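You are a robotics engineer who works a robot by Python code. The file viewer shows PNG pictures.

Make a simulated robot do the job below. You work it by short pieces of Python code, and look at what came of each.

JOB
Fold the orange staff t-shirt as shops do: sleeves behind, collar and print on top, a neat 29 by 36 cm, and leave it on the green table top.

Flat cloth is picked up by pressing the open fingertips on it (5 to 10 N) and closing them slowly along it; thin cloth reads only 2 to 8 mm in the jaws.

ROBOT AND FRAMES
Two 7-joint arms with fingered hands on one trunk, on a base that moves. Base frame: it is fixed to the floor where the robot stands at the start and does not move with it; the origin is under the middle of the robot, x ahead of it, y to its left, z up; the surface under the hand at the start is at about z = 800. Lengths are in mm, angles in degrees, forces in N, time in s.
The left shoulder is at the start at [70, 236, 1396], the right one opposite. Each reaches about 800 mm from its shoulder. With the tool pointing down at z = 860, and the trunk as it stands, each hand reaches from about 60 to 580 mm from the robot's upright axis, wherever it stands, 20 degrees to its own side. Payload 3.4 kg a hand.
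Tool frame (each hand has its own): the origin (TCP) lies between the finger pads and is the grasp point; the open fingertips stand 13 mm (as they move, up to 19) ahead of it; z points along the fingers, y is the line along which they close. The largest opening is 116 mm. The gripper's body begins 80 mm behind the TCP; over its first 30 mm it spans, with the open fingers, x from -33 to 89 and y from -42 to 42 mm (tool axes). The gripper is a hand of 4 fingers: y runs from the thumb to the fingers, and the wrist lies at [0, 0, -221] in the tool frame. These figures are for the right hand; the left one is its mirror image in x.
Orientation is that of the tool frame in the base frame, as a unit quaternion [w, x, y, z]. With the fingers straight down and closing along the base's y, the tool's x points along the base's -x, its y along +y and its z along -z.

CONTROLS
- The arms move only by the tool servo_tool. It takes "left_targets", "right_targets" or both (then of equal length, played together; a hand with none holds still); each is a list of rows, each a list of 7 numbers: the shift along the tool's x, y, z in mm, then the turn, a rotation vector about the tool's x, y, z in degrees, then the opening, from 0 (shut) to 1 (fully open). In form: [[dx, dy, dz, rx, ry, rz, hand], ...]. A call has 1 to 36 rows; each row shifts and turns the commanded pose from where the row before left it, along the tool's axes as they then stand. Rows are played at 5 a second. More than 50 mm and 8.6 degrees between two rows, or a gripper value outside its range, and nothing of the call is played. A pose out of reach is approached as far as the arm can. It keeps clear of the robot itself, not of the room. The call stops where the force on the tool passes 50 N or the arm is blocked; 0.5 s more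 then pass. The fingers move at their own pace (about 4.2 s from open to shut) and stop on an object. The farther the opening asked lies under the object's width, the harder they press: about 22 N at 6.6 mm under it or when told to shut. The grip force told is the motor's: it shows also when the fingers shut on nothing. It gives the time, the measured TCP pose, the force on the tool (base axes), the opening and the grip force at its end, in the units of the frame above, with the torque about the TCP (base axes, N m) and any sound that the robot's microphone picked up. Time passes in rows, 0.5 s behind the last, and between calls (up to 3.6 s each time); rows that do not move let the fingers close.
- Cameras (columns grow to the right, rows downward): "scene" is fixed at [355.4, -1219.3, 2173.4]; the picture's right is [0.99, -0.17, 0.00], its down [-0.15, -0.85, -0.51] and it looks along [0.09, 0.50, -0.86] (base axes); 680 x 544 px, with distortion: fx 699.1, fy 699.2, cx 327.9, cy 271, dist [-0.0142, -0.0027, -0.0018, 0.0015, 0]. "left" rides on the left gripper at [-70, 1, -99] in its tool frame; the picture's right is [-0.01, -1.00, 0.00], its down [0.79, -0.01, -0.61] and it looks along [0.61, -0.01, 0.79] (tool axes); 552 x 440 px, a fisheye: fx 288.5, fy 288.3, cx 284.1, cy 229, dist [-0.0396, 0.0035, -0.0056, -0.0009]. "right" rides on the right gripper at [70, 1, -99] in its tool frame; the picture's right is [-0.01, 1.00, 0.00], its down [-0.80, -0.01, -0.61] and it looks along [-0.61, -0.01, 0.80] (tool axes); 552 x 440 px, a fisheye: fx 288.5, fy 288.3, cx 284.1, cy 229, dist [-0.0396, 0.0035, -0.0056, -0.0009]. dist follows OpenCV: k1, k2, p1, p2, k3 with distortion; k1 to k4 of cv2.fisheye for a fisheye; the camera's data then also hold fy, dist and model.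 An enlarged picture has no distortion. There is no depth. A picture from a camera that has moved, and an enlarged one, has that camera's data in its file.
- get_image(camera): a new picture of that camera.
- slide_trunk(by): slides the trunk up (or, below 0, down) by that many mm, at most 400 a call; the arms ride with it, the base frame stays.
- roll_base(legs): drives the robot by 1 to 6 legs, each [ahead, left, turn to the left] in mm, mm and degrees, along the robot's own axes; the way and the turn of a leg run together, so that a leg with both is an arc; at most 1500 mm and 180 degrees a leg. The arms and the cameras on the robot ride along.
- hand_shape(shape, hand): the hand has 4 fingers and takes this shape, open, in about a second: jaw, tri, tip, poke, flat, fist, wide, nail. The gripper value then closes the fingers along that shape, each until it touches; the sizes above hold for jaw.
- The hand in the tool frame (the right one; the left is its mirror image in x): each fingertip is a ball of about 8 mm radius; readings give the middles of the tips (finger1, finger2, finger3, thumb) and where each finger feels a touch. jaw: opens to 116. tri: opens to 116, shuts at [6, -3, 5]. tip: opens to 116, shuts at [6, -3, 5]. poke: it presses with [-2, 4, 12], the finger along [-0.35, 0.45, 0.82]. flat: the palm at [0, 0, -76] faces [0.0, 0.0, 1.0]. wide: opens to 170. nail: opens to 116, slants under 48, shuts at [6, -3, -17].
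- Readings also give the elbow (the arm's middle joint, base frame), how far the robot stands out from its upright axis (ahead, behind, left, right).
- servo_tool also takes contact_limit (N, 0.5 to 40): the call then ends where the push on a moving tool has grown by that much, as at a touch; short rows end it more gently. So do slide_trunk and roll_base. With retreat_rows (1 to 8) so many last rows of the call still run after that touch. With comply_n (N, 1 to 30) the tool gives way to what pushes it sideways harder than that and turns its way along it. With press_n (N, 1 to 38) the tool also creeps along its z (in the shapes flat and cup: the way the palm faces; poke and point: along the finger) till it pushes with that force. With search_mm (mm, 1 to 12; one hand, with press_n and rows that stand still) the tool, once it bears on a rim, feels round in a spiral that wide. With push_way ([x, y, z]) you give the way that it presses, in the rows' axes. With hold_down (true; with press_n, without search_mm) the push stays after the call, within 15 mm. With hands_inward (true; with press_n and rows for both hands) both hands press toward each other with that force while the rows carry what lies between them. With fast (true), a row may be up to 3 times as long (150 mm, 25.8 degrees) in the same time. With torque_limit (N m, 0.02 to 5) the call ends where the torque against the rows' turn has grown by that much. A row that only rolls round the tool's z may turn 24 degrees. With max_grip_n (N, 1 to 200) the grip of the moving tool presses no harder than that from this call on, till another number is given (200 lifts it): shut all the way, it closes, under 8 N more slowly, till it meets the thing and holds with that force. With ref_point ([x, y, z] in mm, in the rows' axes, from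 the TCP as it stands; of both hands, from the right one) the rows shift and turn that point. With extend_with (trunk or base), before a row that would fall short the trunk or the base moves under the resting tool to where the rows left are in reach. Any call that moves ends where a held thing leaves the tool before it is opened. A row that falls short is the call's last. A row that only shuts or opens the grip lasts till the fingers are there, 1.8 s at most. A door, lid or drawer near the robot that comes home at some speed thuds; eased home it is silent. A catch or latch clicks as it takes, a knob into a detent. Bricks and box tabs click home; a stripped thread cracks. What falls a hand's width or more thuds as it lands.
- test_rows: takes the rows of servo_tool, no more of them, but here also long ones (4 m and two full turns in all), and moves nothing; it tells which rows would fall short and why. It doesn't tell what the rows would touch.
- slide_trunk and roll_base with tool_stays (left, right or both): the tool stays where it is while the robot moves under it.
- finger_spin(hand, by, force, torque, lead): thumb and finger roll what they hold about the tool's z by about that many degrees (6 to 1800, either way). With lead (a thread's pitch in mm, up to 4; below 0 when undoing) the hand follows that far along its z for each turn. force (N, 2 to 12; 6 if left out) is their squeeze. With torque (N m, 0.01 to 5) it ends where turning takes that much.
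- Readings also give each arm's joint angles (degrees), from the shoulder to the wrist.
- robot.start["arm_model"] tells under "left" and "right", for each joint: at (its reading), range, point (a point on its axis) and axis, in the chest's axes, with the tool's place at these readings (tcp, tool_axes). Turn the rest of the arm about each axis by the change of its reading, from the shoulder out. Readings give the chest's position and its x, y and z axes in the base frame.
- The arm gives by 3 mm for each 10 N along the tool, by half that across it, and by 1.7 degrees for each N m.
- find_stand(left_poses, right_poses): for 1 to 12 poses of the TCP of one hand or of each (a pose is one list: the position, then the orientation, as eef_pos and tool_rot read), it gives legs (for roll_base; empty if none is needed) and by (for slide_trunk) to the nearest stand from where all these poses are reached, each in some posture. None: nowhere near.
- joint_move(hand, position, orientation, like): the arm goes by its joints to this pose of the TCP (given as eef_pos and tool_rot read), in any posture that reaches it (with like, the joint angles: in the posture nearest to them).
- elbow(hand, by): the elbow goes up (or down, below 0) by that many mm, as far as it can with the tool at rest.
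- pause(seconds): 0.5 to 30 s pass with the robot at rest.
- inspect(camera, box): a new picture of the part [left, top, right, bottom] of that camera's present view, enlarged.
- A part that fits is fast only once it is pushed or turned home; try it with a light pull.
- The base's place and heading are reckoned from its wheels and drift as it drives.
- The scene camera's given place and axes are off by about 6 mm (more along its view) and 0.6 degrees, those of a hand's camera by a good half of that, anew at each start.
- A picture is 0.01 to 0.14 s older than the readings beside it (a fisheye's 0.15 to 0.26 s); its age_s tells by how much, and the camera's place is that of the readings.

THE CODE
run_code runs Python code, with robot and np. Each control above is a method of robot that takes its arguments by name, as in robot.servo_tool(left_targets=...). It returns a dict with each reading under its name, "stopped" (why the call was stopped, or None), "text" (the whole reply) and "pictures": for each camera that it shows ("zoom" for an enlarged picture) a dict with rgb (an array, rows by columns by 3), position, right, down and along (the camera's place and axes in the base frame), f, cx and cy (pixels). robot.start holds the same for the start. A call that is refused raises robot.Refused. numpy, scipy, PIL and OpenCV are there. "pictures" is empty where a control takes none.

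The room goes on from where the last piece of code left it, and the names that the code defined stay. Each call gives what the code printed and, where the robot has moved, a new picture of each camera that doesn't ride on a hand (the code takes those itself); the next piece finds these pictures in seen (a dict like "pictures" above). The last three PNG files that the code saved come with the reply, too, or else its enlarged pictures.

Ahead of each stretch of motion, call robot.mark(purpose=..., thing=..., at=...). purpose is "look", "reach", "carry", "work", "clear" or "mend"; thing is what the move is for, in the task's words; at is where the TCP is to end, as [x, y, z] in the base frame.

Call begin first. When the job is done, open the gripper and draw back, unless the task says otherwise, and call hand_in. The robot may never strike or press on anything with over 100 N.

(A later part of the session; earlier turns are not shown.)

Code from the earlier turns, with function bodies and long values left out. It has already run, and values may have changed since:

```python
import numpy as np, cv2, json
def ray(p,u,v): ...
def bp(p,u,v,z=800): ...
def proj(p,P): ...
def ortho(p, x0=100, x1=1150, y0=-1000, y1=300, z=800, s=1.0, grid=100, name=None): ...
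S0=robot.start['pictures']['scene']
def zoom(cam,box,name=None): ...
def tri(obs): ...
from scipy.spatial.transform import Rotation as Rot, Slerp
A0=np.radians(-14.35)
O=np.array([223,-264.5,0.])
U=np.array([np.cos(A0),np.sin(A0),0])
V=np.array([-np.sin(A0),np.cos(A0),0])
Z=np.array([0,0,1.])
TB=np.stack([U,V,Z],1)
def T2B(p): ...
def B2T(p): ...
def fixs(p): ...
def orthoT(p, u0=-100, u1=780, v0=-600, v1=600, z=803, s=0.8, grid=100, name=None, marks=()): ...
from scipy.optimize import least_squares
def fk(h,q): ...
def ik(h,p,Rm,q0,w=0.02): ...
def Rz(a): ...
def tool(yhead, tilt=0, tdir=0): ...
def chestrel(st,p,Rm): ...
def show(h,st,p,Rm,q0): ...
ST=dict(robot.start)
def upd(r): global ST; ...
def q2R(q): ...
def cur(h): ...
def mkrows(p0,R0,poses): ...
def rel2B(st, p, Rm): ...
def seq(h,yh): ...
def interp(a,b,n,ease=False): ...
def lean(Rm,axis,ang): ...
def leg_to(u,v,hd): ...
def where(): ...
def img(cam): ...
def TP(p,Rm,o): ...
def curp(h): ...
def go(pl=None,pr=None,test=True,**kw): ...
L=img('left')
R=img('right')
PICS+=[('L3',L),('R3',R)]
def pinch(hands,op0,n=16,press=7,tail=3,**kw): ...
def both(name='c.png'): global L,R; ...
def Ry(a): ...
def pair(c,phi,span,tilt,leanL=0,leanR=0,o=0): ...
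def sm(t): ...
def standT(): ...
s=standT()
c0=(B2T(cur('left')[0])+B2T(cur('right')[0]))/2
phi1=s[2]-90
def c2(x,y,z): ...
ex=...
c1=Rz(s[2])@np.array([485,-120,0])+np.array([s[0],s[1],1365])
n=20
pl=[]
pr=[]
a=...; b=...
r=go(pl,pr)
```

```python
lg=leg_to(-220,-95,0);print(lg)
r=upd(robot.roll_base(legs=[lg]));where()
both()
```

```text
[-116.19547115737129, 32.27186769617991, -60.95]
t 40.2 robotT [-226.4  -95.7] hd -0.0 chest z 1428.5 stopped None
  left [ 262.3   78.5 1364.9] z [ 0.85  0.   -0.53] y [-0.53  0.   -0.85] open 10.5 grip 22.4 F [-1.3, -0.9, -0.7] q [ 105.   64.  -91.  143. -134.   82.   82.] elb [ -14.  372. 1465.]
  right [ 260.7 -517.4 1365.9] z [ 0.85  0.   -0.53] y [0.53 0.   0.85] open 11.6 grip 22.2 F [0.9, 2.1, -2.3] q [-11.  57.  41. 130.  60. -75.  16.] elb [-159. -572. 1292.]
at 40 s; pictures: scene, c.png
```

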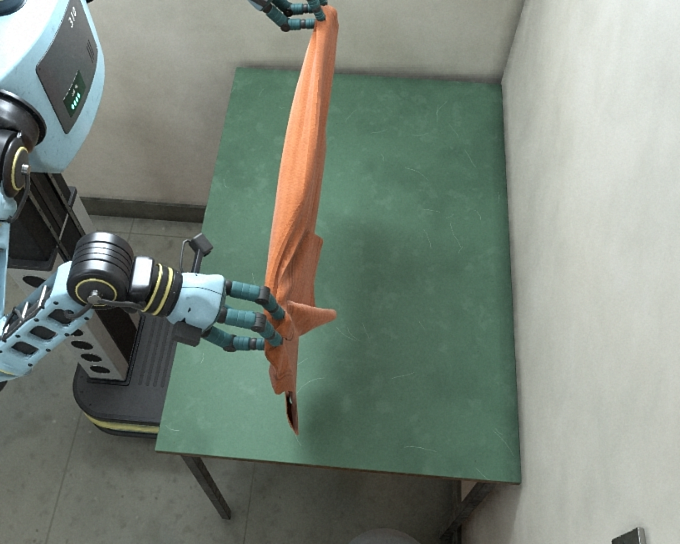

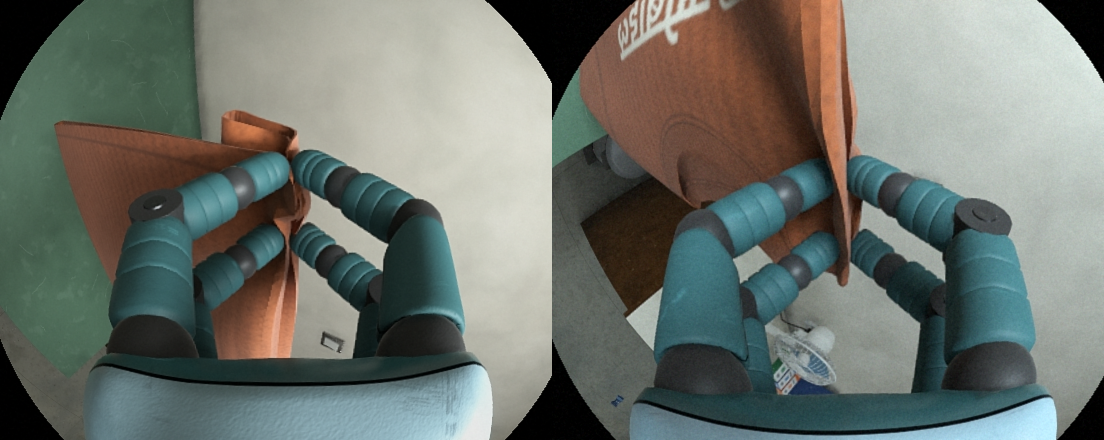

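```python
za=zoom('scene',[200,220,420,450],'a.png');zb=zoom('scene',[200,0,420,260],'b.png')
for n,(u,v) in dict(tip=(298,437)).items():
    for z in (820,850,880): print(z,B2T(bp(fixs(S0),u,v,z)).round())
print(proj(fixs(S0),[cur('left')[0],cur('right')[0]]))
print(ST['left_fingertips'],ST['right_fingertips'])
```

```text
820 [ 276. -485.  820.]
850 [ 278. -494.  850.]
880 [ 280. -503.  880.]
[[311.41684565  17.70325391]
 [267.33018489 331.03133986]]
[[-18.1, 6.0, 1.0], [18.6, 9.0, 2.9], [18.8, -8.3, 3.0], [-19.3, -10.2, 2.9]] [[19.5, 7.3, 1.5], [-19.4, 9.2, 3.2], [-19.2, -9.0, 2.1], [18.0, -9.0, 1.7]]
at 43 s; pictures: a.png, b.png
```

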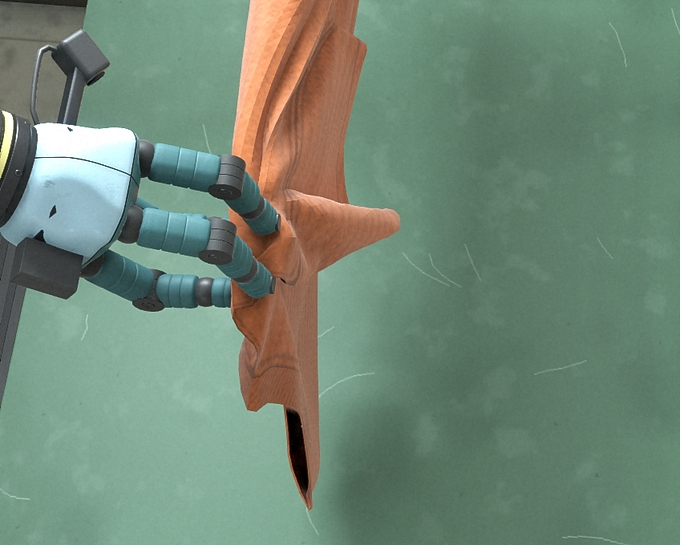

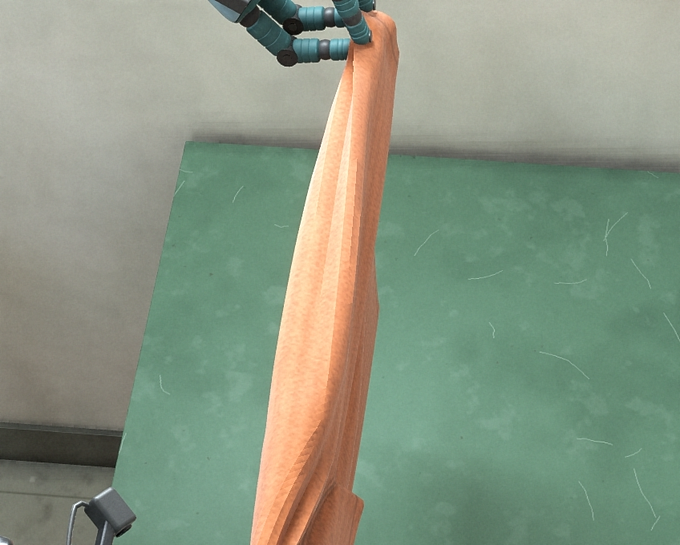

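```python
s=standT();c0=(B2T(cur('left')[0])+B2T(cur('right')[0]))/2;VC=-95
top=np.array([612,VC,1358.]);end=np.array([60,VC,827.])
def path1(tend,ln):
    P=[]
    for i in range(1,15):
        t=sm(i/14);P.append(pair(c0+(top-c0)*t,-90,595,58+17*t))
    P+=[P[-1]]*2
    Q=[];n=30
    for i in range(1,n+1):
        t=i/n;t=0.5*t+0.5*sm(t)
        Q.append(pair(top+(end-top)*t,-90,595,75+(tend-75)*t,ln*t,0))
    return P,Q
for tend,ln in ((45,12),(45,16),(40,12),(35,12),(30,12),(30,8)):
    P,Q=path1(tend,ln);E=P[1::3]+Q
    print(tend,ln,robot.test_rows(left_targets=mkrows(*cur('left'),[e[0] for e in E]),right_targets=mkrows(*cur('right'),[e[1] for e in E]))['text'].split('\n')[0][:200])
```

```text
45 12 every row is in reach
45 16 every row is in reach
40 12 every row is in reach
35 12 every row is in reach
30 12 every row is in reach
30 8 every row is in reach
at 43 s; pictures: scene
```

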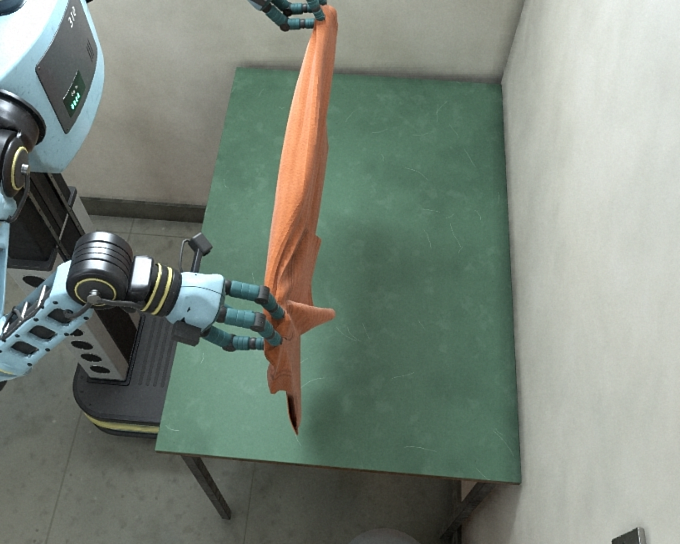

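```python
end=np.array([60,VC,828.])
for tend,ln in ((40,0),(40,4),(40,8),(40,12)):
    P,Q=path1(tend,ln);E=P[1::3]+Q
    t=robot.test_rows(left_targets=mkrows(*cur('left'),[e[0] for e in E]),right_targets=mkrows(*cur('right'),[e[1] for e in E]))['text'].split('\n')[0][:200]
    print(tend,ln,t)
    if 'every row' in t: break
LN=min(ln+4,12);P,Q=path1(40,LN)
robot.mark(purpose='work',thing='orange t-shirt, laid face down with the first side folded onto its back',at=[float(x) for x in Q[-1][1][0]])
E=P+Q[:16]
r=go([e[0] for e in E],[e[1] for e in E]);where()
both()
```

```text
40 0 left hand would fall short: row 16, 17, 18, 19, 20, 21, 22, 23, 24, 25 (row 16: joint 5 at its end (1 is at the shoulder); short by 24.0 mm and 1.0 degrees; another posture of the arm reaches the last
40 4 every row is in reach
t 50.6 robotT [-226.4  -95.7] hd -0.0 chest z 1428.4 stopped None
  left [ 312.6  201.6 1071.3] z [ 0.83 -0.07 -0.56] y [-0.56 -0.01 -0.83] open 10.2 grip 22.5 F [-1.4, -1.3, -0.8] q [ -10.   37.   -8.  111. -164.   38.   25.] elb [-165.  300. 1206.]
  right [ 312.6 -393.3 1070.6] z [ 0.83 -0.   -0.56] y [0.56 0.   0.83] open 11.6 grip 21.9 F [0.5, 1.2, -1.6] q [ -4.  48. -21. 112.   2. -41.  50.] elb [-143. -528. 1236.]
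at 51 s; pictures: scene, c.png
```

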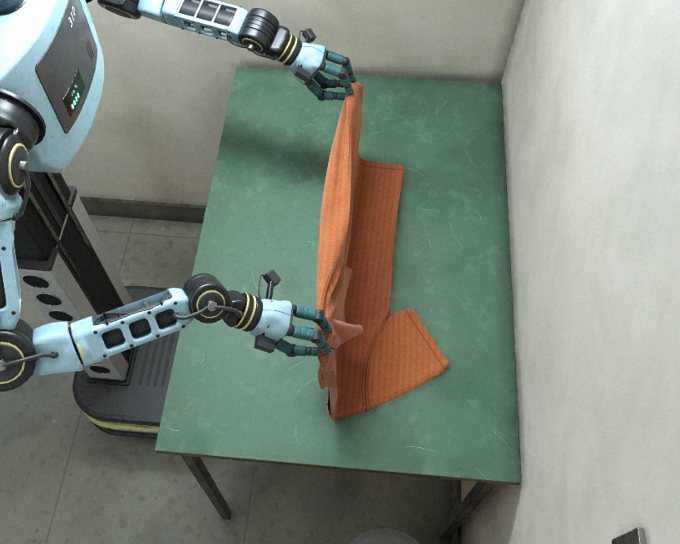

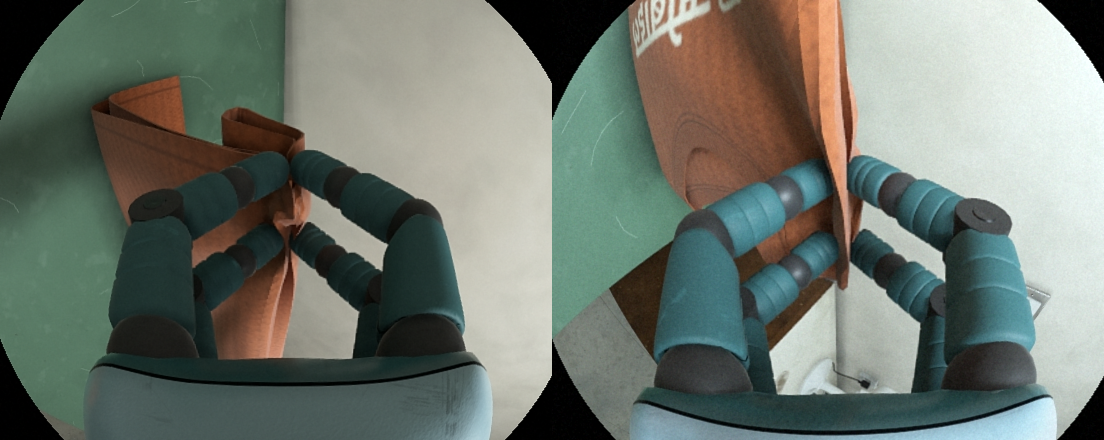

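```python
c0=(B2T(cur('left')[0])+B2T(cur('right')[0]))/2;c0[1]=VC
n=16;E=[]
for i in range(1,n+1):
    t=i/n;t=0.3*t+0.7*sm(t)
    E.append(pair(c0+(end-c0)*t,-90,595,56+(40-56)*t,4.3+(9-4.3)*min(1,2*t),0))
r=go([e[0] for e in E],[e[1] for e in E]);where()
both()
zz=zoom('scene',[150,120,480,450],'a.png')
```

```text
t 55.8 robotT [-226.4  -95.7] hd -0.0 chest z 1428.5 stopped None
  left [ 60.3 204.3 827.7] z [ 0.63 -0.15 -0.76] y [-0.77  0.   -0.64] open 9.9 grip 21.9 F [-0.3, -0.9, 0.4] q [ -38.   28.   -9.   90. -142.    7.   -8.] elb [-284.  264. 1220.]
  right [  59.7 -392.2  827.9] z [ 0.64  0.01 -0.77] y [ 0.77 -0.    0.64] open 11.2 grip 21.8 F [0.2, 1.2, -0.6] q [-38.  27. -14.  92. -32. -16.  61.] elb [-285. -453. 1218.]
at 56 s; pictures: scene, c.png, a.png
```

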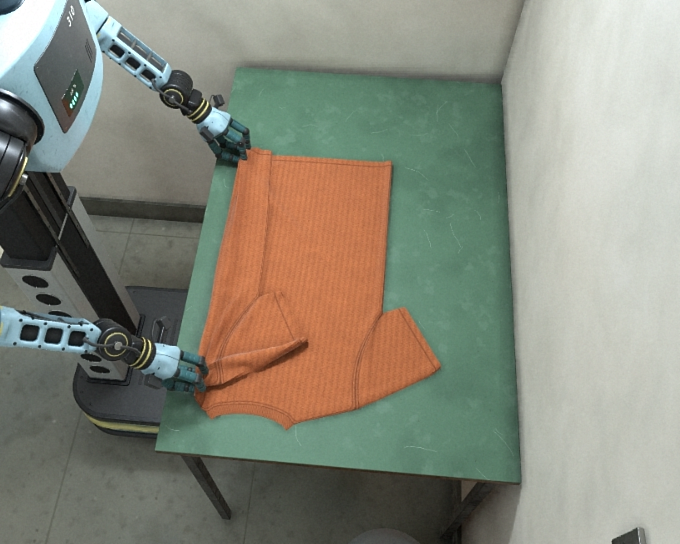

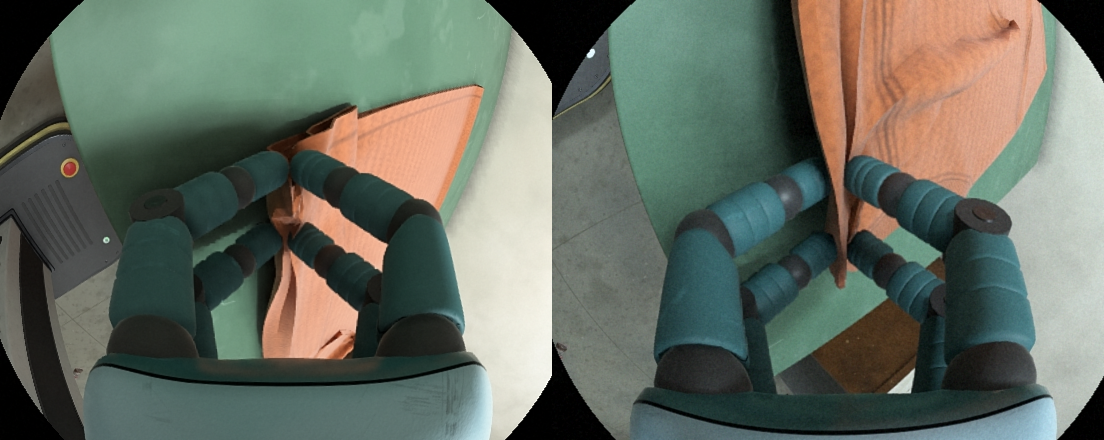

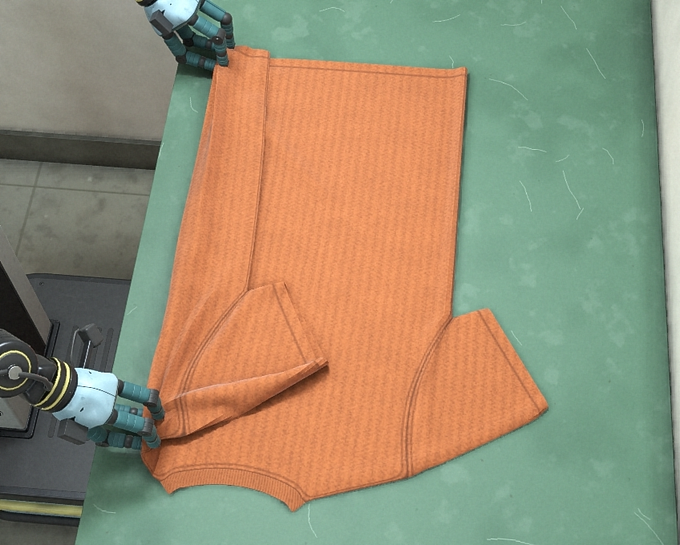

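```python
def keys(h,ks):
    # ks: list of (pose, n rows)
    a=curp(h);out=[]
    for b,n in ks: out+=interp(a,b,n);a=b
    return out
def off(h,d,o,Rm=None):
    p,R0=cur(h);return (p+TB@np.array(d,float),R0 if Rm is None else TB@Rm,o/116)
robot.mark(purpose='clear',thing='orange t-shirt, first crease',at=[float(x) for x in off('right',(-45,0,60),45)[0]])
pp={}
for h in ('left','right'):
    p0,R0=cur(h)
    pp[h]=interp((p0,R0,0.08),off(h,(-3,0,9),45),7)+interp(off(h,(-3,0,9),45),off(h,(-35,0,13),45),4)+interp(off(h,(-35,0,13),45),off(h,(-42,0,60),45),3)
r=go(pp['left'],pp['right']);where()
zz=zoom('scene',[150,120,480,450],'a.png');orthoT(fixs(zz),u0=-60,u1=650,v0=-560,v1=320,s=1.2,grid=50,name='o.png')
both()
```

```text
t 59.2 robotT [-226.4  -95.7] hd -0.0 chest z 1428.9 stopped None
  left [ 17.9 204.8 887.1] z [ 0.63 -0.15 -0.76] y [-0.77  0.   -0.64] open 43.2 grip 0.0 F [-0.8, -0.6, -0.1] q [ -55.   26.    1.  107. -143.   11.  -10.] elb [-340.  261. 1266.]
  right [  17.4 -391.4  888.6] z [ 0.64  0.01 -0.77] y [ 0.77 -0.    0.64] open 44.5 grip 0.0 F [0.4, 1.0, -1.3] q [-54.  32.  -9. 111. -33. -20.  62.] elb [-329. -473. 1269.]
at 59 s; pictures: scene, a.png, o.png, c.png
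```

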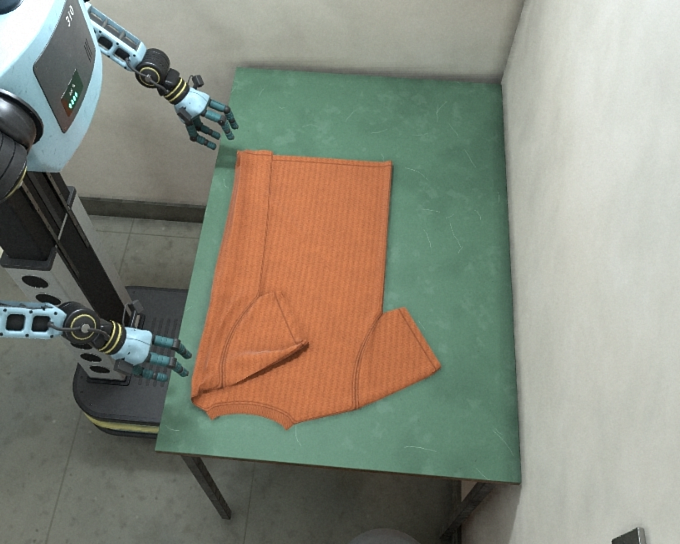

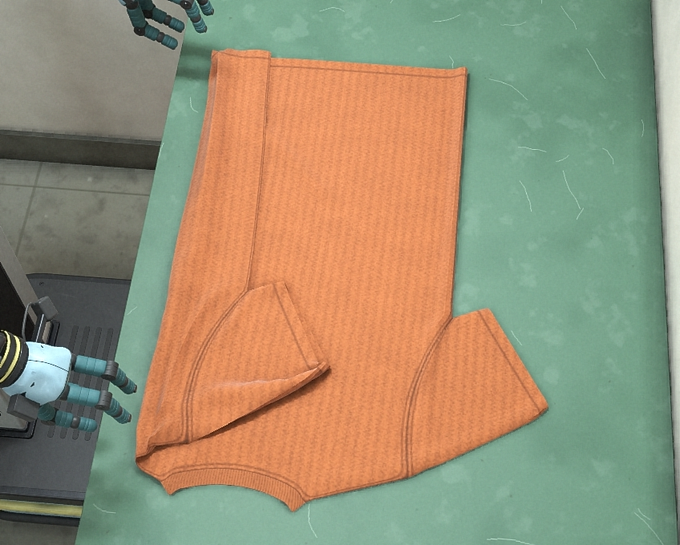

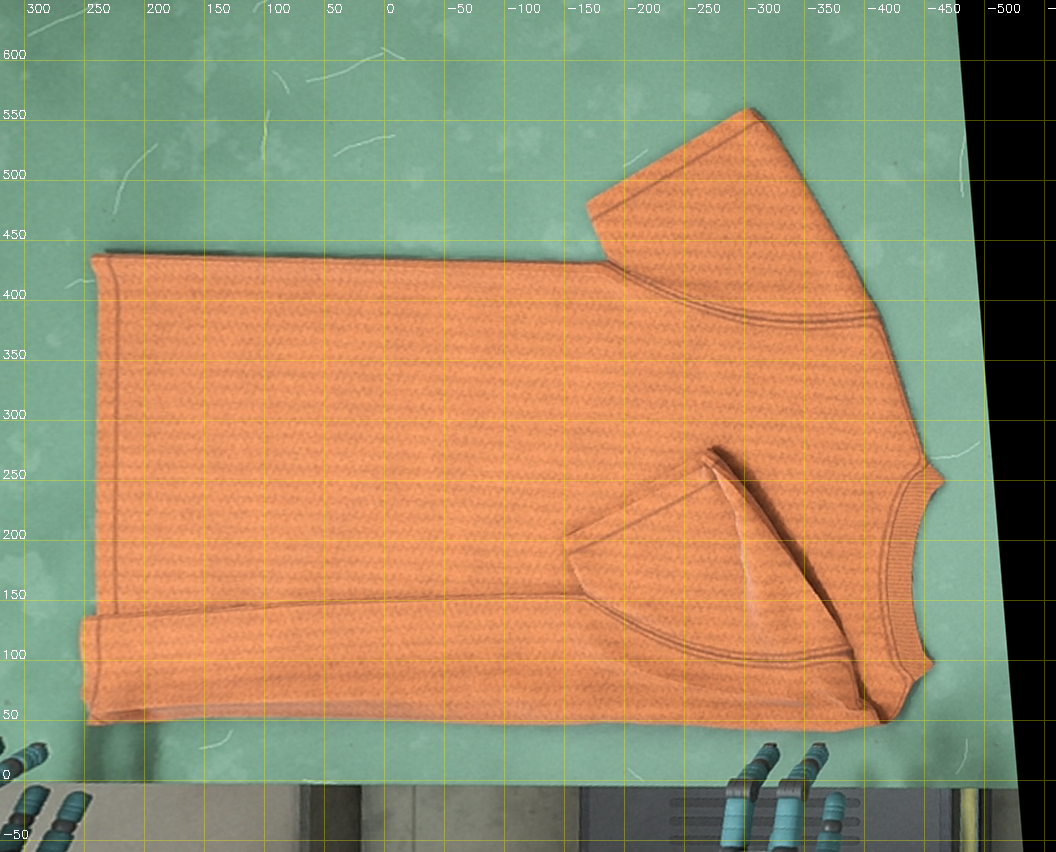

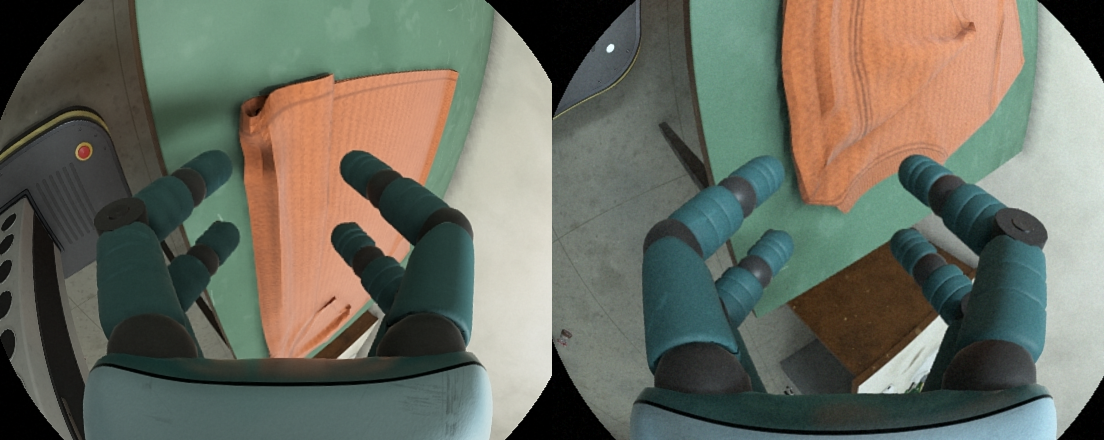

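```python
from scipy.ndimage import gaussian_filter, maximum_filter
def feat(p,box,z=802):
    im=orthoT(p,*box,z=z,s=1.0,grid=0).astype(np.float32)
    valid=cv2.erode((im.sum(2)>25).astype(np.uint8),np.ones((9,9)))>0
    g=np.log(im+20);g=gaussian_filter(g,(1.3,1.3,0))-gaussian_filter(g,(7,7,0))
    return g.astype(np.float32),valid
def match(pa,pb,box,z=802,hw=22,sr=28,thr=0.72):
    A,va=feat(pa,box,z);B,vb=feat(pb,box,z)
    e=cv2.cornerMinEigenVal(A.mean(2),21,3)*(va&vb)
    pts=np.argwhere((e==maximum_filter(e,25))&(e>np.percentile(e[e>0],60)))
    out=[]
    for r,c in pts:
        m=hw+sr
        if r<m or c<m or r>=A.shape[0]-m or c>=A.shape[1]-m: continue
        if not(va[r-hw:r+hw+1,c-hw:c+hw+1].all() and vb[r-hw:r+hw+1,c-hw:c+hw+1].all()): continue
        s=cv2.matchTemplate(B[r-m:r+m+1,c-m:c+m+1],A[r-hw:r+hw+1,c-hw:c+hw+1],cv2.TM_CCOEFF_NORMED)
        i,j=np.unravel_index(s.argmax(),s.shape)
        if s[i,j]<thr or i in(0,2*sr) or j in(0,2*sr): continue
        s2=s.copy();s2[max(0,i-5):i+6,max(0,j-5):j+6]=0
        if s2.max()>s[i,j]-0.1: continue
        di=0.5*(s[i-1,j]-s[i+1,j])/(s[i-1,j]-2*s[i,j]+s[i+1,j]);dj=0.5*(s[i,j-1]-s[i,j+1])/(s[i,j-1]-2*s[i,j]+s[i,j+1])
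        Pa=T2B((box[1]-r,box[3]-c,z));Pb=T2B((box[1]-(r+i-sr+di),box[3]-(c+j-sr+dj),z))
        out.append((Pa,Pb))
    return out
PD=dict(PICS);box=(-80,780,-600,600)
views={'S':(fixs(S0),'scene')}
for k in ('L1','L2','L3'): views[k]=(PD[k],'left')
for k in ('R1','R2','R3'): views[k]=(PD[k],'right')
M=[];ks=list(views)
for i,a in enumerate(ks):
    for b in ks[i+1:]:
        try: m=match(views[a][0],views[b][0],box)
        except Exception as e: m=[]
        print(a,b,len(m),end='; ');M+=[(a,b,x,y) for x,y in m]
def cax(p): return np.stack([p['right'],p['down'],p['along']],1)
def rebp(p,P,x,z):
    C=cax(p);o=np.array(p['position']);d=C@Rot.from_rotvec(np.radians(x[:3])).as_matrix()@np.linalg.inv(C)@(P-o);o2=o+C@x[3:6]
    return o2+d*(z-o2[2])/d[2]
IDX=dict(scene=0,left=6,right=12)
def res(x):
    r=[]
    for a,b,Pa,Pb in M:
        pa,ca=views[a];pb,cb=views[b]
        r+=list((rebp(pa,Pa,x[IDX[ca]:IDX[ca]+6],802)-rebp(pb,Pb,x[IDX[cb]:IDX[cb]+6],802))[:2]/1.2)
    return np.r_[r,x/np.array([.6,.6,.6,8,8,12]+[.35,.35,.35,2.5,2.5,3.5]*2)]
so=least_squares(res,np.zeros(18),loss='soft_l1');CAL=so.x
print('\n',CAL.round(2).reshape(3,6),np.median(np.abs(so.fun[:-18]))*1.2,np.percentile(np.abs(so.fun[:-18]),90)*1.2,len(M))
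```

```text
S L1 43; S L2 48; S L3 3; S R1 57; S R2 22; S R3 3; L1 L2 56; L1 L3 6; L1 R1 39; L1 R2 1; L1 R3 0; L2 L3 13; L2 R1 37; L2 R2 0; L2 R3 0; L3 R1 7; L3 R2 0; L3 R3 0; R1 R2 20; R1 R3 3; R2 R3 4; 
 [[-0.39 -0.32 -0.65  1.62 -4.55  9.26]
 [-0.2  -0.37  0.04  2.14  1.26 -1.44]
 [-0.41 -0.35  0.28 -1.48 -2.65  5.14]] 0.21242071783490246 0.8978344123082569 362
at 59 s; pictures: none, as the robot has not moved
```

```python
O1=O.copy();A1=A0;G=np.zeros(3)
def setG(g):
    global G,O,A0,U,V,TB
    G=np.array(g,float);O=O1+np.array([G[0],G[1],0]);A0=A1+np.radians(G[2])
    U=np.array([np.cos(A0),np.sin(A0),0]);V=np.array([-np.sin(A0),np.cos(A0),0]);TB=np.stack([U,V,Z],1)
def cal(p,cam):
    q=dict(fixs(p)) if cam=='scene' else dict(p);x=CAL[IDX[cam]:IDX[cam]+6];C=cax(q)
    pos=np.array(q['position'])+C@x[3:6];C=C@Rot.from_rotvec(np.radians(x[:3])).as_matrix()
    if cam=='scene': pos=Rz(G[2])@(pos-O1)+O;C=Rz(G[2])@C
    q['position']=pos;q['right'],q['down'],q['along']=C.T;return q
def drift(S,hs,box=(-80,780,-600,600),z=802):
    m=[]
    for p,cam in hs:
        try: m+=match(cal(S,'scene'),cal(p,cam),box,z)
        except Exception as e: print('no match',cam)
    a=np.array([x[0] for x in m]);b=np.array([x[1] for x in m])
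    f=lambda x:np.r_[((a-O)@Rz(x[2]).T+O+np.array([x[0],x[1],0])-b)[:,:2].ravel(),x[2]*2]
    so=least_squares(f,np.r_[np.median(b-a,0)[:2],0],loss='cauchy',f_scale=1.5)
    print('drift',so.x.round(2),'n',len(m),'res',np.percentile(np.abs(so.fun),[50,75]).round(1));return so.x
Sn=img('scene');d=drift(Sn,[(L,'left'),(R,'right')]);d2=drift(zz,[(L,'left'),(R,'right')])
orthoT(cal(S0,'scene'),name='a.png',s=0.8)
setG(G+d2)
orthoT(cal(zz,'scene'),u0=-60,u1=650,v0=-560,v1=320,s=1.2,grid=50,name='o.png',z=804)
zoom('left',[200,50,400,250],'b.png')
```

```text
drift [ 5.25 -5.79 -0.06] n 6 res [0.6 1.7]
drift [ 8.8  -5.36 -0.97] n 4 res [0.6 1.4]
at 59 s; pictures: a.png, o.png, b.png
```

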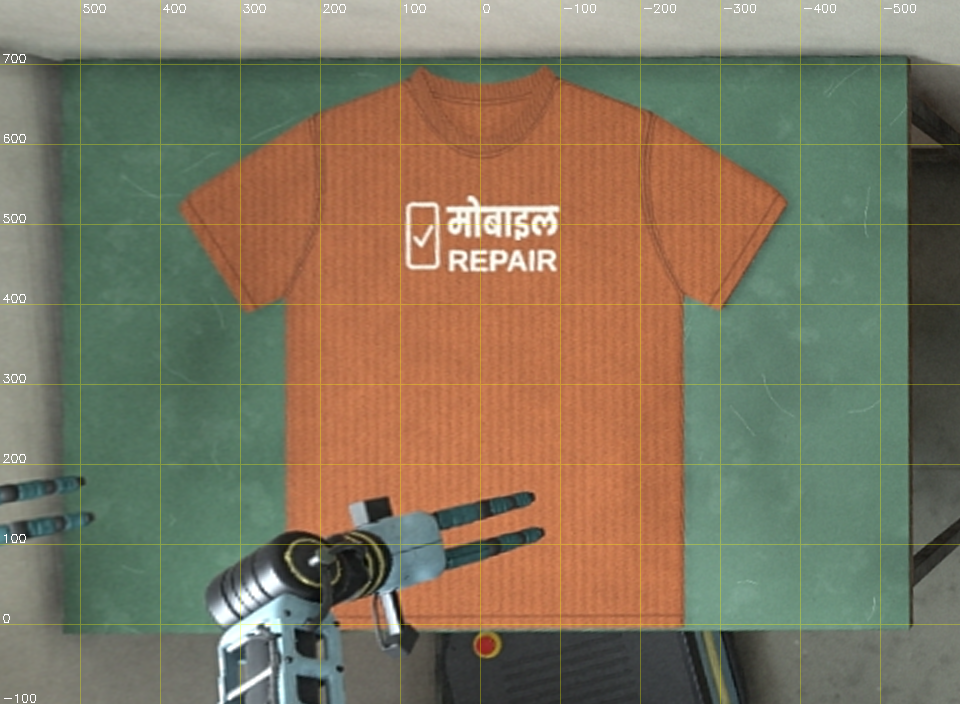

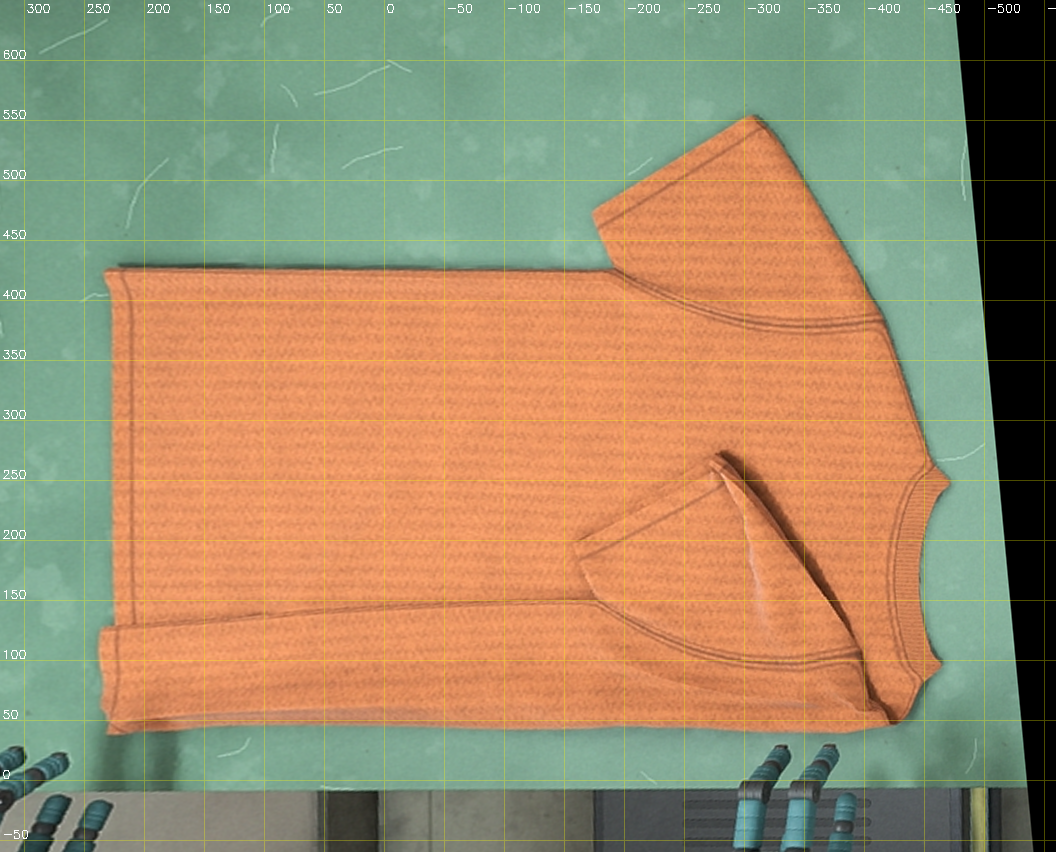

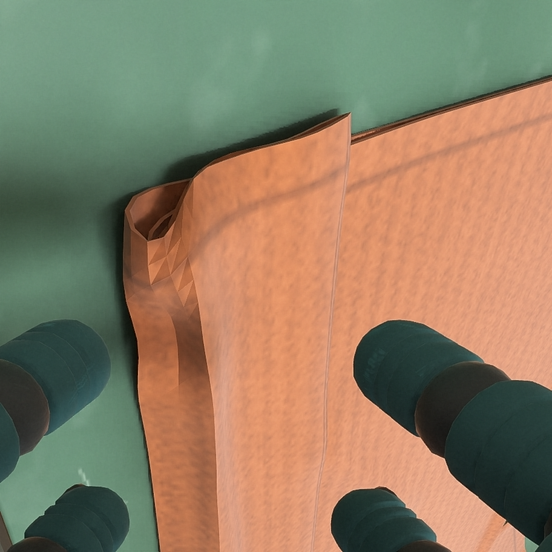

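```python
setG([7,-5.5,-0.5])
def relp(st,pose):
    p,Rm=rel2B(st,B2T(pose[0]),TB.T@pose[1]);return (p,Rm,pose[2])
def arc2(uL0,uL1,uR0,uR1,vL,vR,tend=50,ln=8,n=18,zend=826,z0=814):
    pl=[];pr=[]
    for i in range(1,n+1):
        t=i/n;t=0.35*t+0.65*sm(t);a=np.pi*t
        for u0,u1,v,yh,l,out in ((uL0,uL1,vL,180,ln,pl),(uR0,uR1,vR,0,0,pr)):
            c=(u0+u1)/2;rr=(u0-u1)/2
            out.append(TP((c+rr*np.cos(a),v,z0+(zend-z0)*t+0.82*rr*np.sin(a)),tool(yh,tend*t,0)@Ry(l*t),0))
    return pl,pr
def trial(st,tend,ln):
    pl,pr=arc2(388,272,484,176,195,-300,tend,ln,n=12)
    hl=[TP((403,195,900),tool(180),.3),TP((403,195,814),tool(180),.3)];hr=[TP((504,-300,900),tool(0),.3),TP((504,-300,814),tool(0),.3)]
    el=[(pl[-1][0]+TB@np.array([-55,0,15]),pl[-1][1],.3)];er=[(pr[-1][0]+TB@np.array([-55,0,15]),pr[-1][1],.3)]
    pl=[relp(st,p) for p in hl+pl+el];pr=[relp(st,p) for p in hr+pr+er]
    pl=interp(curp('left'),pl[0],6)+pl[1:];pr=interp(curp('right'),pr[0],6)+pr[1:]
    t=robot.test_rows(left_targets=mkrows(*cur('left'),pl),right_targets=mkrows(*cur('right'),pr))['text']
    return ' | '.join(x[:130] for x in t.split('\n') if 'fingertips' not in x)
for st in [(-70,-95,0,1280),(-70,-30,0,1260),(-60,0,0,1260),(-90,-30,10,1260),(-110,-60,20,1260),(-120,0,20,1220),(-110,-60,20,1300),(-90,-95,15,1320)]:
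    print(st,trial(st,45,8))
```

```text
(-70, -95, 0, 1280) right hand would fall short: row 14, 15, 16, 17, 18, 19, 20 (row 14: joint 4 at its end (1 is at the shoulder); short by 10.0 mm a
(-70, -30, 0, 1260) left hand would fall short: row 15, 16, 17, 18, 19, 20 (row 15: joint 5 at its end (1 is at the shoulder); short by 6.0 mm and 2.0 | right hand would fall short: row 14, 15, 16, 17, 18, 19, 20 (row 14: joint 4 at its end (1 is at the shoulder); short by 22.0 mm a
(-60, 0, 0, 1260) left hand would fall short: row 15, 16, 17, 18, 19, 20 (row 15: joint 5 at its end (1 is at the shoulder); short by 14.0 mm and 4. | right hand would fall short: row 14, 15, 16, 17, 18, 19, 20 (row 14: joint 4 at its end (1 is at the shoulder); short by 24.0 mm a
(-90, -30, 10, 1260) left hand would fall short: row 16, 17, 18, 19, 20 (row 16: joint 5 at its end (1 is at the shoulder); short by 8.0 mm and 2.0 deg | right hand would fall short: row 14, 15, 16, 17, 18, 19, 20 (row 14: joint 4 at its end (1 is at the shoulder); short by 36.0 mm a
(-110, -60, 20, 1260) left hand would fall short: row 2, 3 (row 2: joint 5 at its end (1 is at the shoulder); short by 23.0 mm and 2.0 degrees; another  | right hand would fall short: row 14, 15, 16, 17, 18, 19, 20 (row 14: joint 4 at its end (1 is at the shoulder); short by 51.0 mm a
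(-120, 0, 20, 1220) left hand would fall short: row 2, 3, 4, 5, 6, 7, 8, 9, 10, 11, 12, 17, 18, 19, 20 (row 2: joint 5 at its end (1 is at the shoulde | right hand would fall short: row 14, 15, 16, 17, 18, 19, 20 (row 14: joint 4 at its end (1 is at the shoulder); short by 40.0 mm a
(-110, -60, 20, 1300) left hand would fall short: row 2, 3, 4, 7 (row 2: joint 5 at its end (1 is at the shoulder); short by 22.0 mm and 2.0 degrees; an | right hand would fall short: row 14, 15, 16, 17, 18 (row 14: joint 4 at its end (1 is at the shoulder); short by 26.0 mm and 2.0 d
(-90, -95, 15, 1320) right hand would fall short: row 14, 15, 16 (row 14: joint 4 at its end (1 is at the shoulder); short by 12.0 mm and 1.0 degrees;
at 59 s; pictures: scene
```

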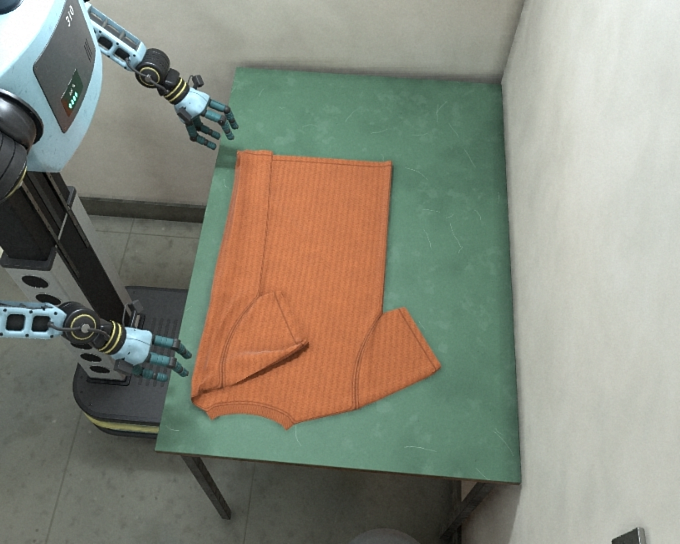

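```python
def arc2(uL0,uL1,uR0,uR1,vL,vR,tend=(45,40),ln=8,n=18,zend=(826,830),z0=814,vend=None):
    pl=[];pr=[]
    for i in range(1,n+1):
        t=i/n;t=0.35*t+0.65*sm(t);a=np.pi*t
        for k,(u0,u1,v,yh,l,out) in enumerate(((uL0,uL1,vL,180,ln,pl),(uR0,uR1,vR,0,0,pr))):
            c=(u0+u1)/2;rr=(u0-u1)/2;vv=v if vend is None else v+(vend[k]-v)*t
            out.append(TP((c+rr*np.cos(a),vv,z0+(zend[k]-z0)*t+0.82*rr*np.sin(a)),tool(yh,tend[k]*t**1.5,0)@Ry(l*t),0))
    return pl,pr
for st in [(-90,-95,0,1300),(-70,-95,0,1340),(-50,-95,0,1370),(-40,-95,0,1400),(-60,-130,0,1360),(-80,-130,10,1360),(-70,-130,10,1390),(-90,-130,15,1370),(-70,-160,10,1400)]:
    print(st,trial(st,(45,38),8))
```

```text
(-90, -95, 0, 1300) right hand would fall short: row 7 (row 7: the arm is stretched; short by 10.0 mm and 0.0 degrees; another posture of the arm reac
(-70, -95, 0, 1340) right hand would fall short: row 7, 8, 9, 10, 11, 12, 13, 14, 15, 16, 17, 18, 19, 20 (row 7: the arm is stretched; short by 12.0 m
(-50, -95, 0, 1370) right hand would fall short: row 7 (row 7: the arm is stretched; short by 11.0 mm and 0.0 degrees; another posture of the arm reac
(-40, -95, 0, 1400) right hand would fall short: row 7 (row 7: the arm is stretched; short by 26.0 mm and 0.0 degrees; another posture of the arm reac
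(-60, -130, 0, 1360) right hand would fall short: row 7 (row 7: the arm is stretched; short by 22.0 mm and 0.0 degrees; another posture of the arm reac
(-80, -130, 10, 1360) every row is in reach
(-70, -130, 10, 1390) right hand would fall short: row 7 (row 7: the arm is stretched; short by 5.0 mm and 0.0 degrees; another posture of the arm reach
(-90, -130, 15, 1370) left hand would fall short: row 7 (row 7: the arm is stretched; short by 22.0 mm and 0.0 degrees; another posture of the arm reach
(-70, -160, 10, 1400) left hand would fall short: row 7 (row 7: the arm is stretched; short by 7.0 mm and 0.0 degrees; another posture of the arm reache | right hand would fall short: row 7 (row 7: the arm is stretched; short by 22.0 mm and 0.0 degrees; another posture of the arm reac
at 59 s; pictures: scene
```

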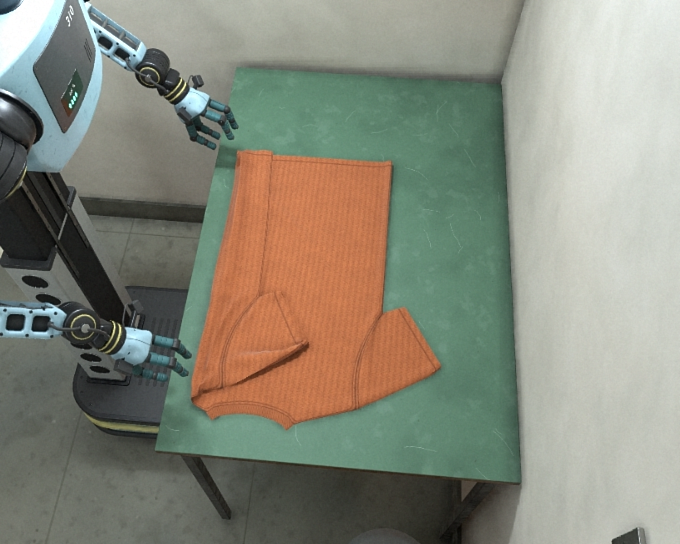

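```python
for st in [(-70,-110,8,1340),(-80,-110,8,1340),(-60,-110,8,1340),(-70,-110,8,1325),(-70,-110,8,1355),(-70,-110,6,1340),(-70,-110,10,1340),(-90,-110,8,1340),(-65,-100,5,1335)]:
    print(st,trial(st,(45,38),8))
where()
```

```text
(-70, -110, 8, 1340) every row is in reach
(-80, -110, 8, 1340) every row is in reach
(-60, -110, 8, 1340) every row is in reach
(-70, -110, 8, 1325) right hand would fall short: row 15 (row 15: joint 4 at its end (1 is at the shoulder); short by 18.0 mm and 2.0 degrees; another 
(-70, -110, 8, 1355) every row is in reach
(-70, -110, 6, 1340) every row is in reach
(-70, -110, 10, 1340) every row is in reach
(-90, -110, 8, 1340) every row is in reach
(-65, -100, 5, 1335) every row is in reach
t 59.2 robotT [-233.8  -94.2] hd 0.5 chest z 1428.9 stopped None
  left [  7.9 208.5 887.1] z [ 0.64 -0.15 -0.76] y [-0.77 -0.   -0.64] open 43.2 grip 0.0 F [-0.8, -0.6, -0.1] q [ -55.   26.    1.  107. -143.   11.  -10.] elb [-351.  262. 1266.]
  right [  12.6 -387.7  888.6] z [ 0.64  0.01 -0.77] y [0.77 0.   0.64] open 44.5 grip 0.0 F [0.4, 1.0, -1.3] q [-54.  32.  -9. 111. -33. -20.  62.] elb [-333. -472. 1269.]
at 59 s; pictures: scene
```

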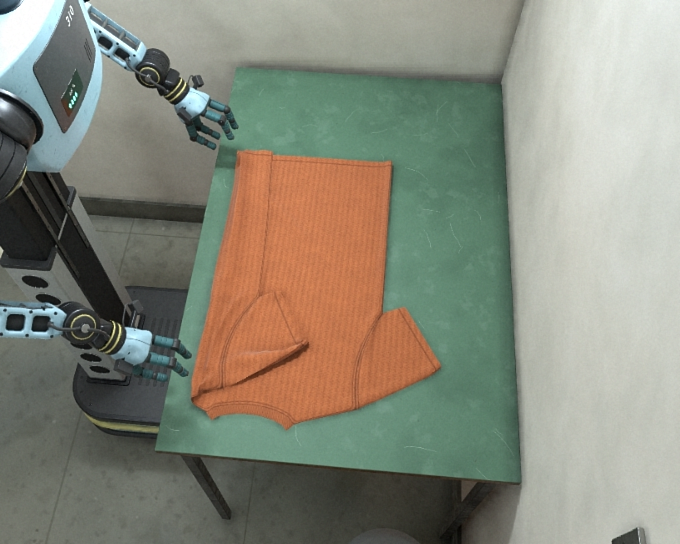

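```python
robot.mark(purpose='reach',thing='orange t-shirt, far hem corner and far sleeve',at=[float(x) for x in T2B((504,-300,815))])
r=upd(robot.roll_base(legs=[leg_to(-78,-110,8)]));where()
OL=30/116;OR_=40/116
gl=TP((400,195,945),tool(180),OL);gr=TP((500,-300,945),tool(0),OR_)
r=go(interp(curp('left'),gl,14,True),interp(curp('right'),gr,14,True));where()
both();Sn=zoom('scene',[150,60,520,490]);d=drift(Sn,[(L,'left'),(R,'right')])
La,Ra=L,R
r=upd(robot.slide_trunk(by=1345-ST['chest position'][2]));where()
both();Sn2=zoom('scene',[150,60,520,490]);d2=drift(Sn2,[(L,'left'),(R,'right')])
orthoT(cal(L,'left'),u0=280,u1=520,v0=60,v1=300,s=2.5,grid=20,name='a.png');orthoT(cal(R,'right'),u0=380,u1=620,v0=-440,v1=-160,s=2.5,grid=20,name='b.png')
```

```text
t 60.8 robotT [ -77.4 -110.1] hd 8.5 chest z 1429.0 stopped None
  left [116.  223.1 887.9] z [ 0.65 -0.06 -0.76] y [-0.76 -0.11 -0.64] open 43.2 grip 0.0 F [-0.9, -0.7, -0.1] q [ -55.   26.    1.  108. -143.   11.  -10.] elb [-244.  227. 1267.]
  right [ 202.8 -367.2  889.2] z [ 0.64  0.1  -0.76] y [0.76 0.11 0.65] open 44.5 grip 0.1 F [0.3, 0.5, -1.0] q [-54.  31.  -8. 110. -33. -19.  62.] elb [-128. -495. 1268.]
t 65.0 robotT [ -77.1 -110.2] hd 8.5 chest z 1429.3 stopped None
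  left [402.8 194.8 942.8] z [-0. -0. -1.] y [-1. -0.  0.] open 30.3 grip 0.1 F [-0.1, 0.0, -0.3] q [  33.   21.  -37.   64. -145.   84.   12.] elb [ 104.  240. 1223.]
  right [ 503.1 -299.8  942.3] z [-0.  0. -1.] y [ 1. -0. -0.] open 39.8 grip 0.0 F [0.4, -0.1, 0.1] q [ 38.  20. -34.  52.  35. -80.  20.] elb [ 217. -386. 1238.]
drift [-6.05  4.21 -0.01] n 19 res [0.2 0.3]
t 66.7 robotT [ -77.1 -110.2] hd 8.5 chest z 1345.0 stopped None
  left [403.1 195.1 860. ] z [-0. -0. -1.] y [-1. -0.  0.] open 30.3 grip 0.0 F [-0.1, 0.3, 0.0] q [  33.   22.  -37.   64. -145.   84.   12.] elb [ 104.  240. 1139.]
  right [ 503.4 -299.3  859.2] z [-0.  0. -1.] y [ 1. -0. -0.] open 39.8 grip 0.0 F [0.0, 0.2, 0.4] q [ 39.  20. -34.  52.  36. -80.  20.] elb [ 217. -387. 1155.]
drift [-6.57  4.44 -0.07] n 12 res [0.4 0.7]
at 67 s; pictures: scene, c.png, a.png, b.png
```

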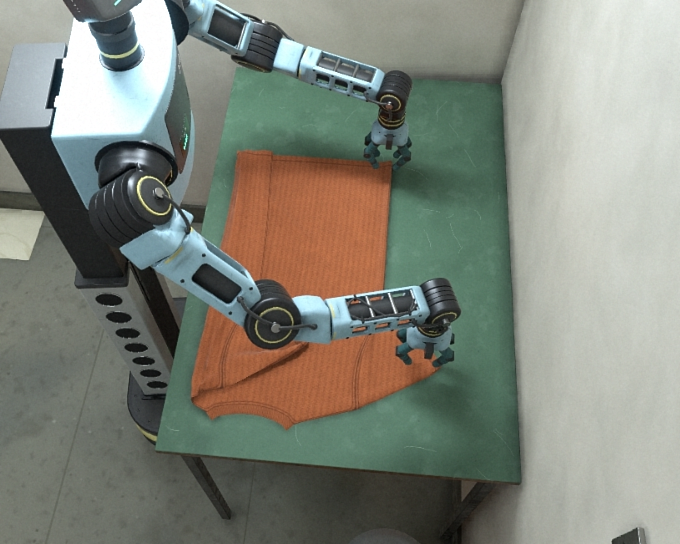

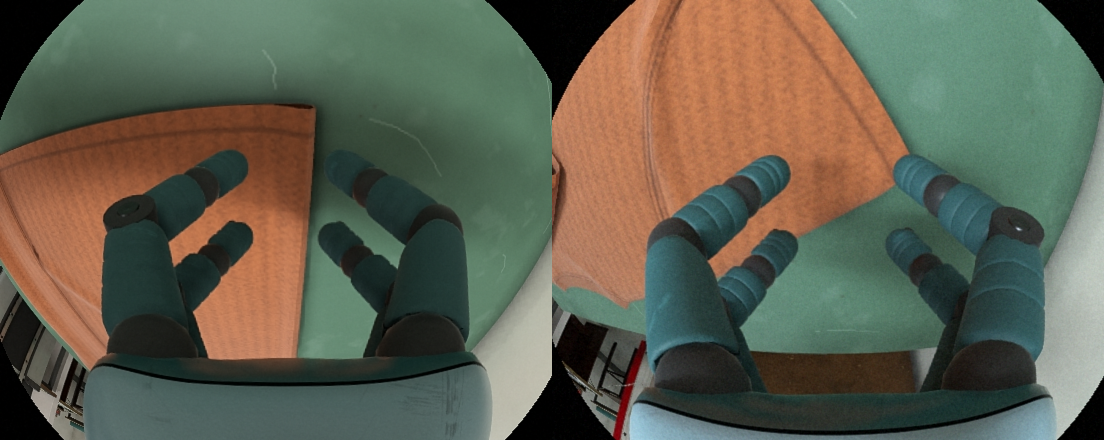

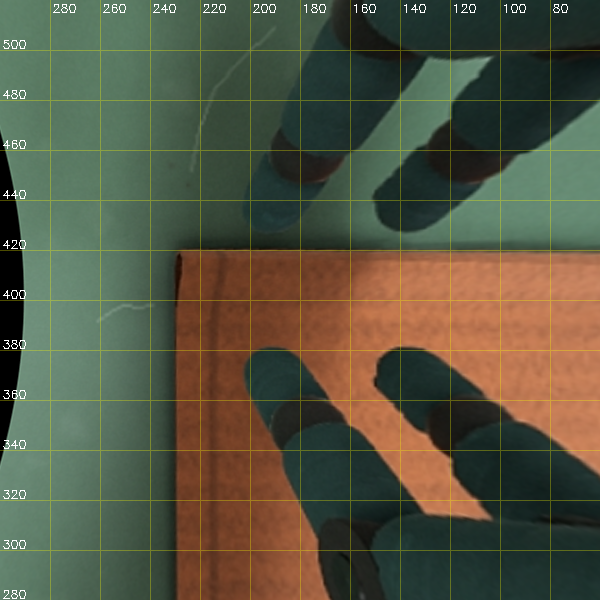

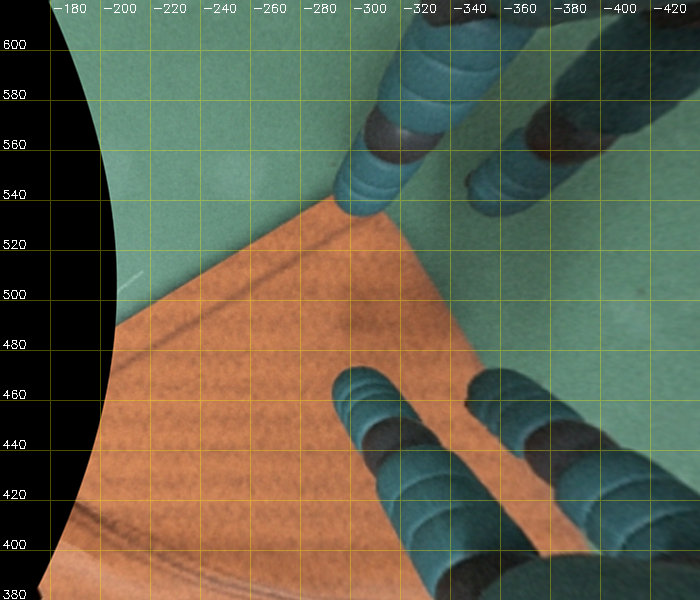

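```python
setG(G+np.array([-6.3,4.3,-0.04]))
gl=TP((396,196,821),tool(180),OL);gr=TP((500,-296,821),tool(0),OR_)
r=go(interp(curp('left'),gl,5,True),interp(curp('right'),gr,5,True));where()
n=9
rl=[[0,0,0,0,0,0,OL]]*7+[[0,15/n,0,0,0,0,OL*(1-(i+1)/n)] for i in range(n)]+[[0,0,0,0,0,0,0]]*3
rr=[[0,0,0,0,0,0,OR_]]*7+[[0,-20/n,0,0,0,0,OR_*(1-(i+1)/n)] for i in range(n)]+[[0,0,0,0,0,0,0]]*3
r=upd(robot.servo_tool(left_targets=rl,right_targets=rr,press_n=7));where();print(ST['left_fingertips'],ST['right_fingertips'])
both();zoom('left',[190,100,380,290],'a.png');zoom('right',[190,100,380,290],'b.png')
```

```text
t 68.3 robotT [ -69.9 -112.8] hd 8.5 chest z 1345.0 stopped None
  left [395.8 196.2 819.7] z [-0. -0. -1.] y [-1. -0.  0.] open 30.3 grip 0.2 F [-0.4, 0.1, 0.7] q [  31.   21.  -38.   60. -145.   77.   11.] elb [ 104.  233. 1132.]
  right [ 499.9 -295.9  820.2] z [-0.  0. -1.] y [ 1. -0. -0.] open 39.8 grip 0.0 F [-0.1, 0.0, 0.4] q [ 38.  17. -35.  45.  35. -74.  19.] elb [ 222. -376. 1149.]
t 72.4 robotT [ -69.9 -112.8] hd 8.5 chest z 1345.1 stopped None
  left [381.2 196.1 812.7] z [ 0.  0. -1.] y [-1. -0. -0.] open 13.3 grip 22.2 F [2.1, 0.3, 6.8] q [  28.   22.  -38.   63. -145.   77.   12.] elb [  91.  238. 1127.]
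  right [ 480.8 -296.6  812.6] z [ 0.  0. -1.] y [ 1. -0.  0.] open 12.6 grip 22.2 F [2.4, -0.5, 7.2] q [ 33.  20. -35.  52.  34. -75.  22.] elb [ 206. -388. 1137.]
[[-18.9, 6.6, 1.3], [18.7, 7.2, 2.6], [19.0, -7.9, 2.2], [-17.5, -9.1, 1.4]] [[18.9, 5.7, 0.5], [-19.1, 7.8, 1.7], [-19.0, -8.0, 1.3], [19.1, -9.1, 1.8]]
at 72 s; pictures: scene, c.png, a.png, b.png
```

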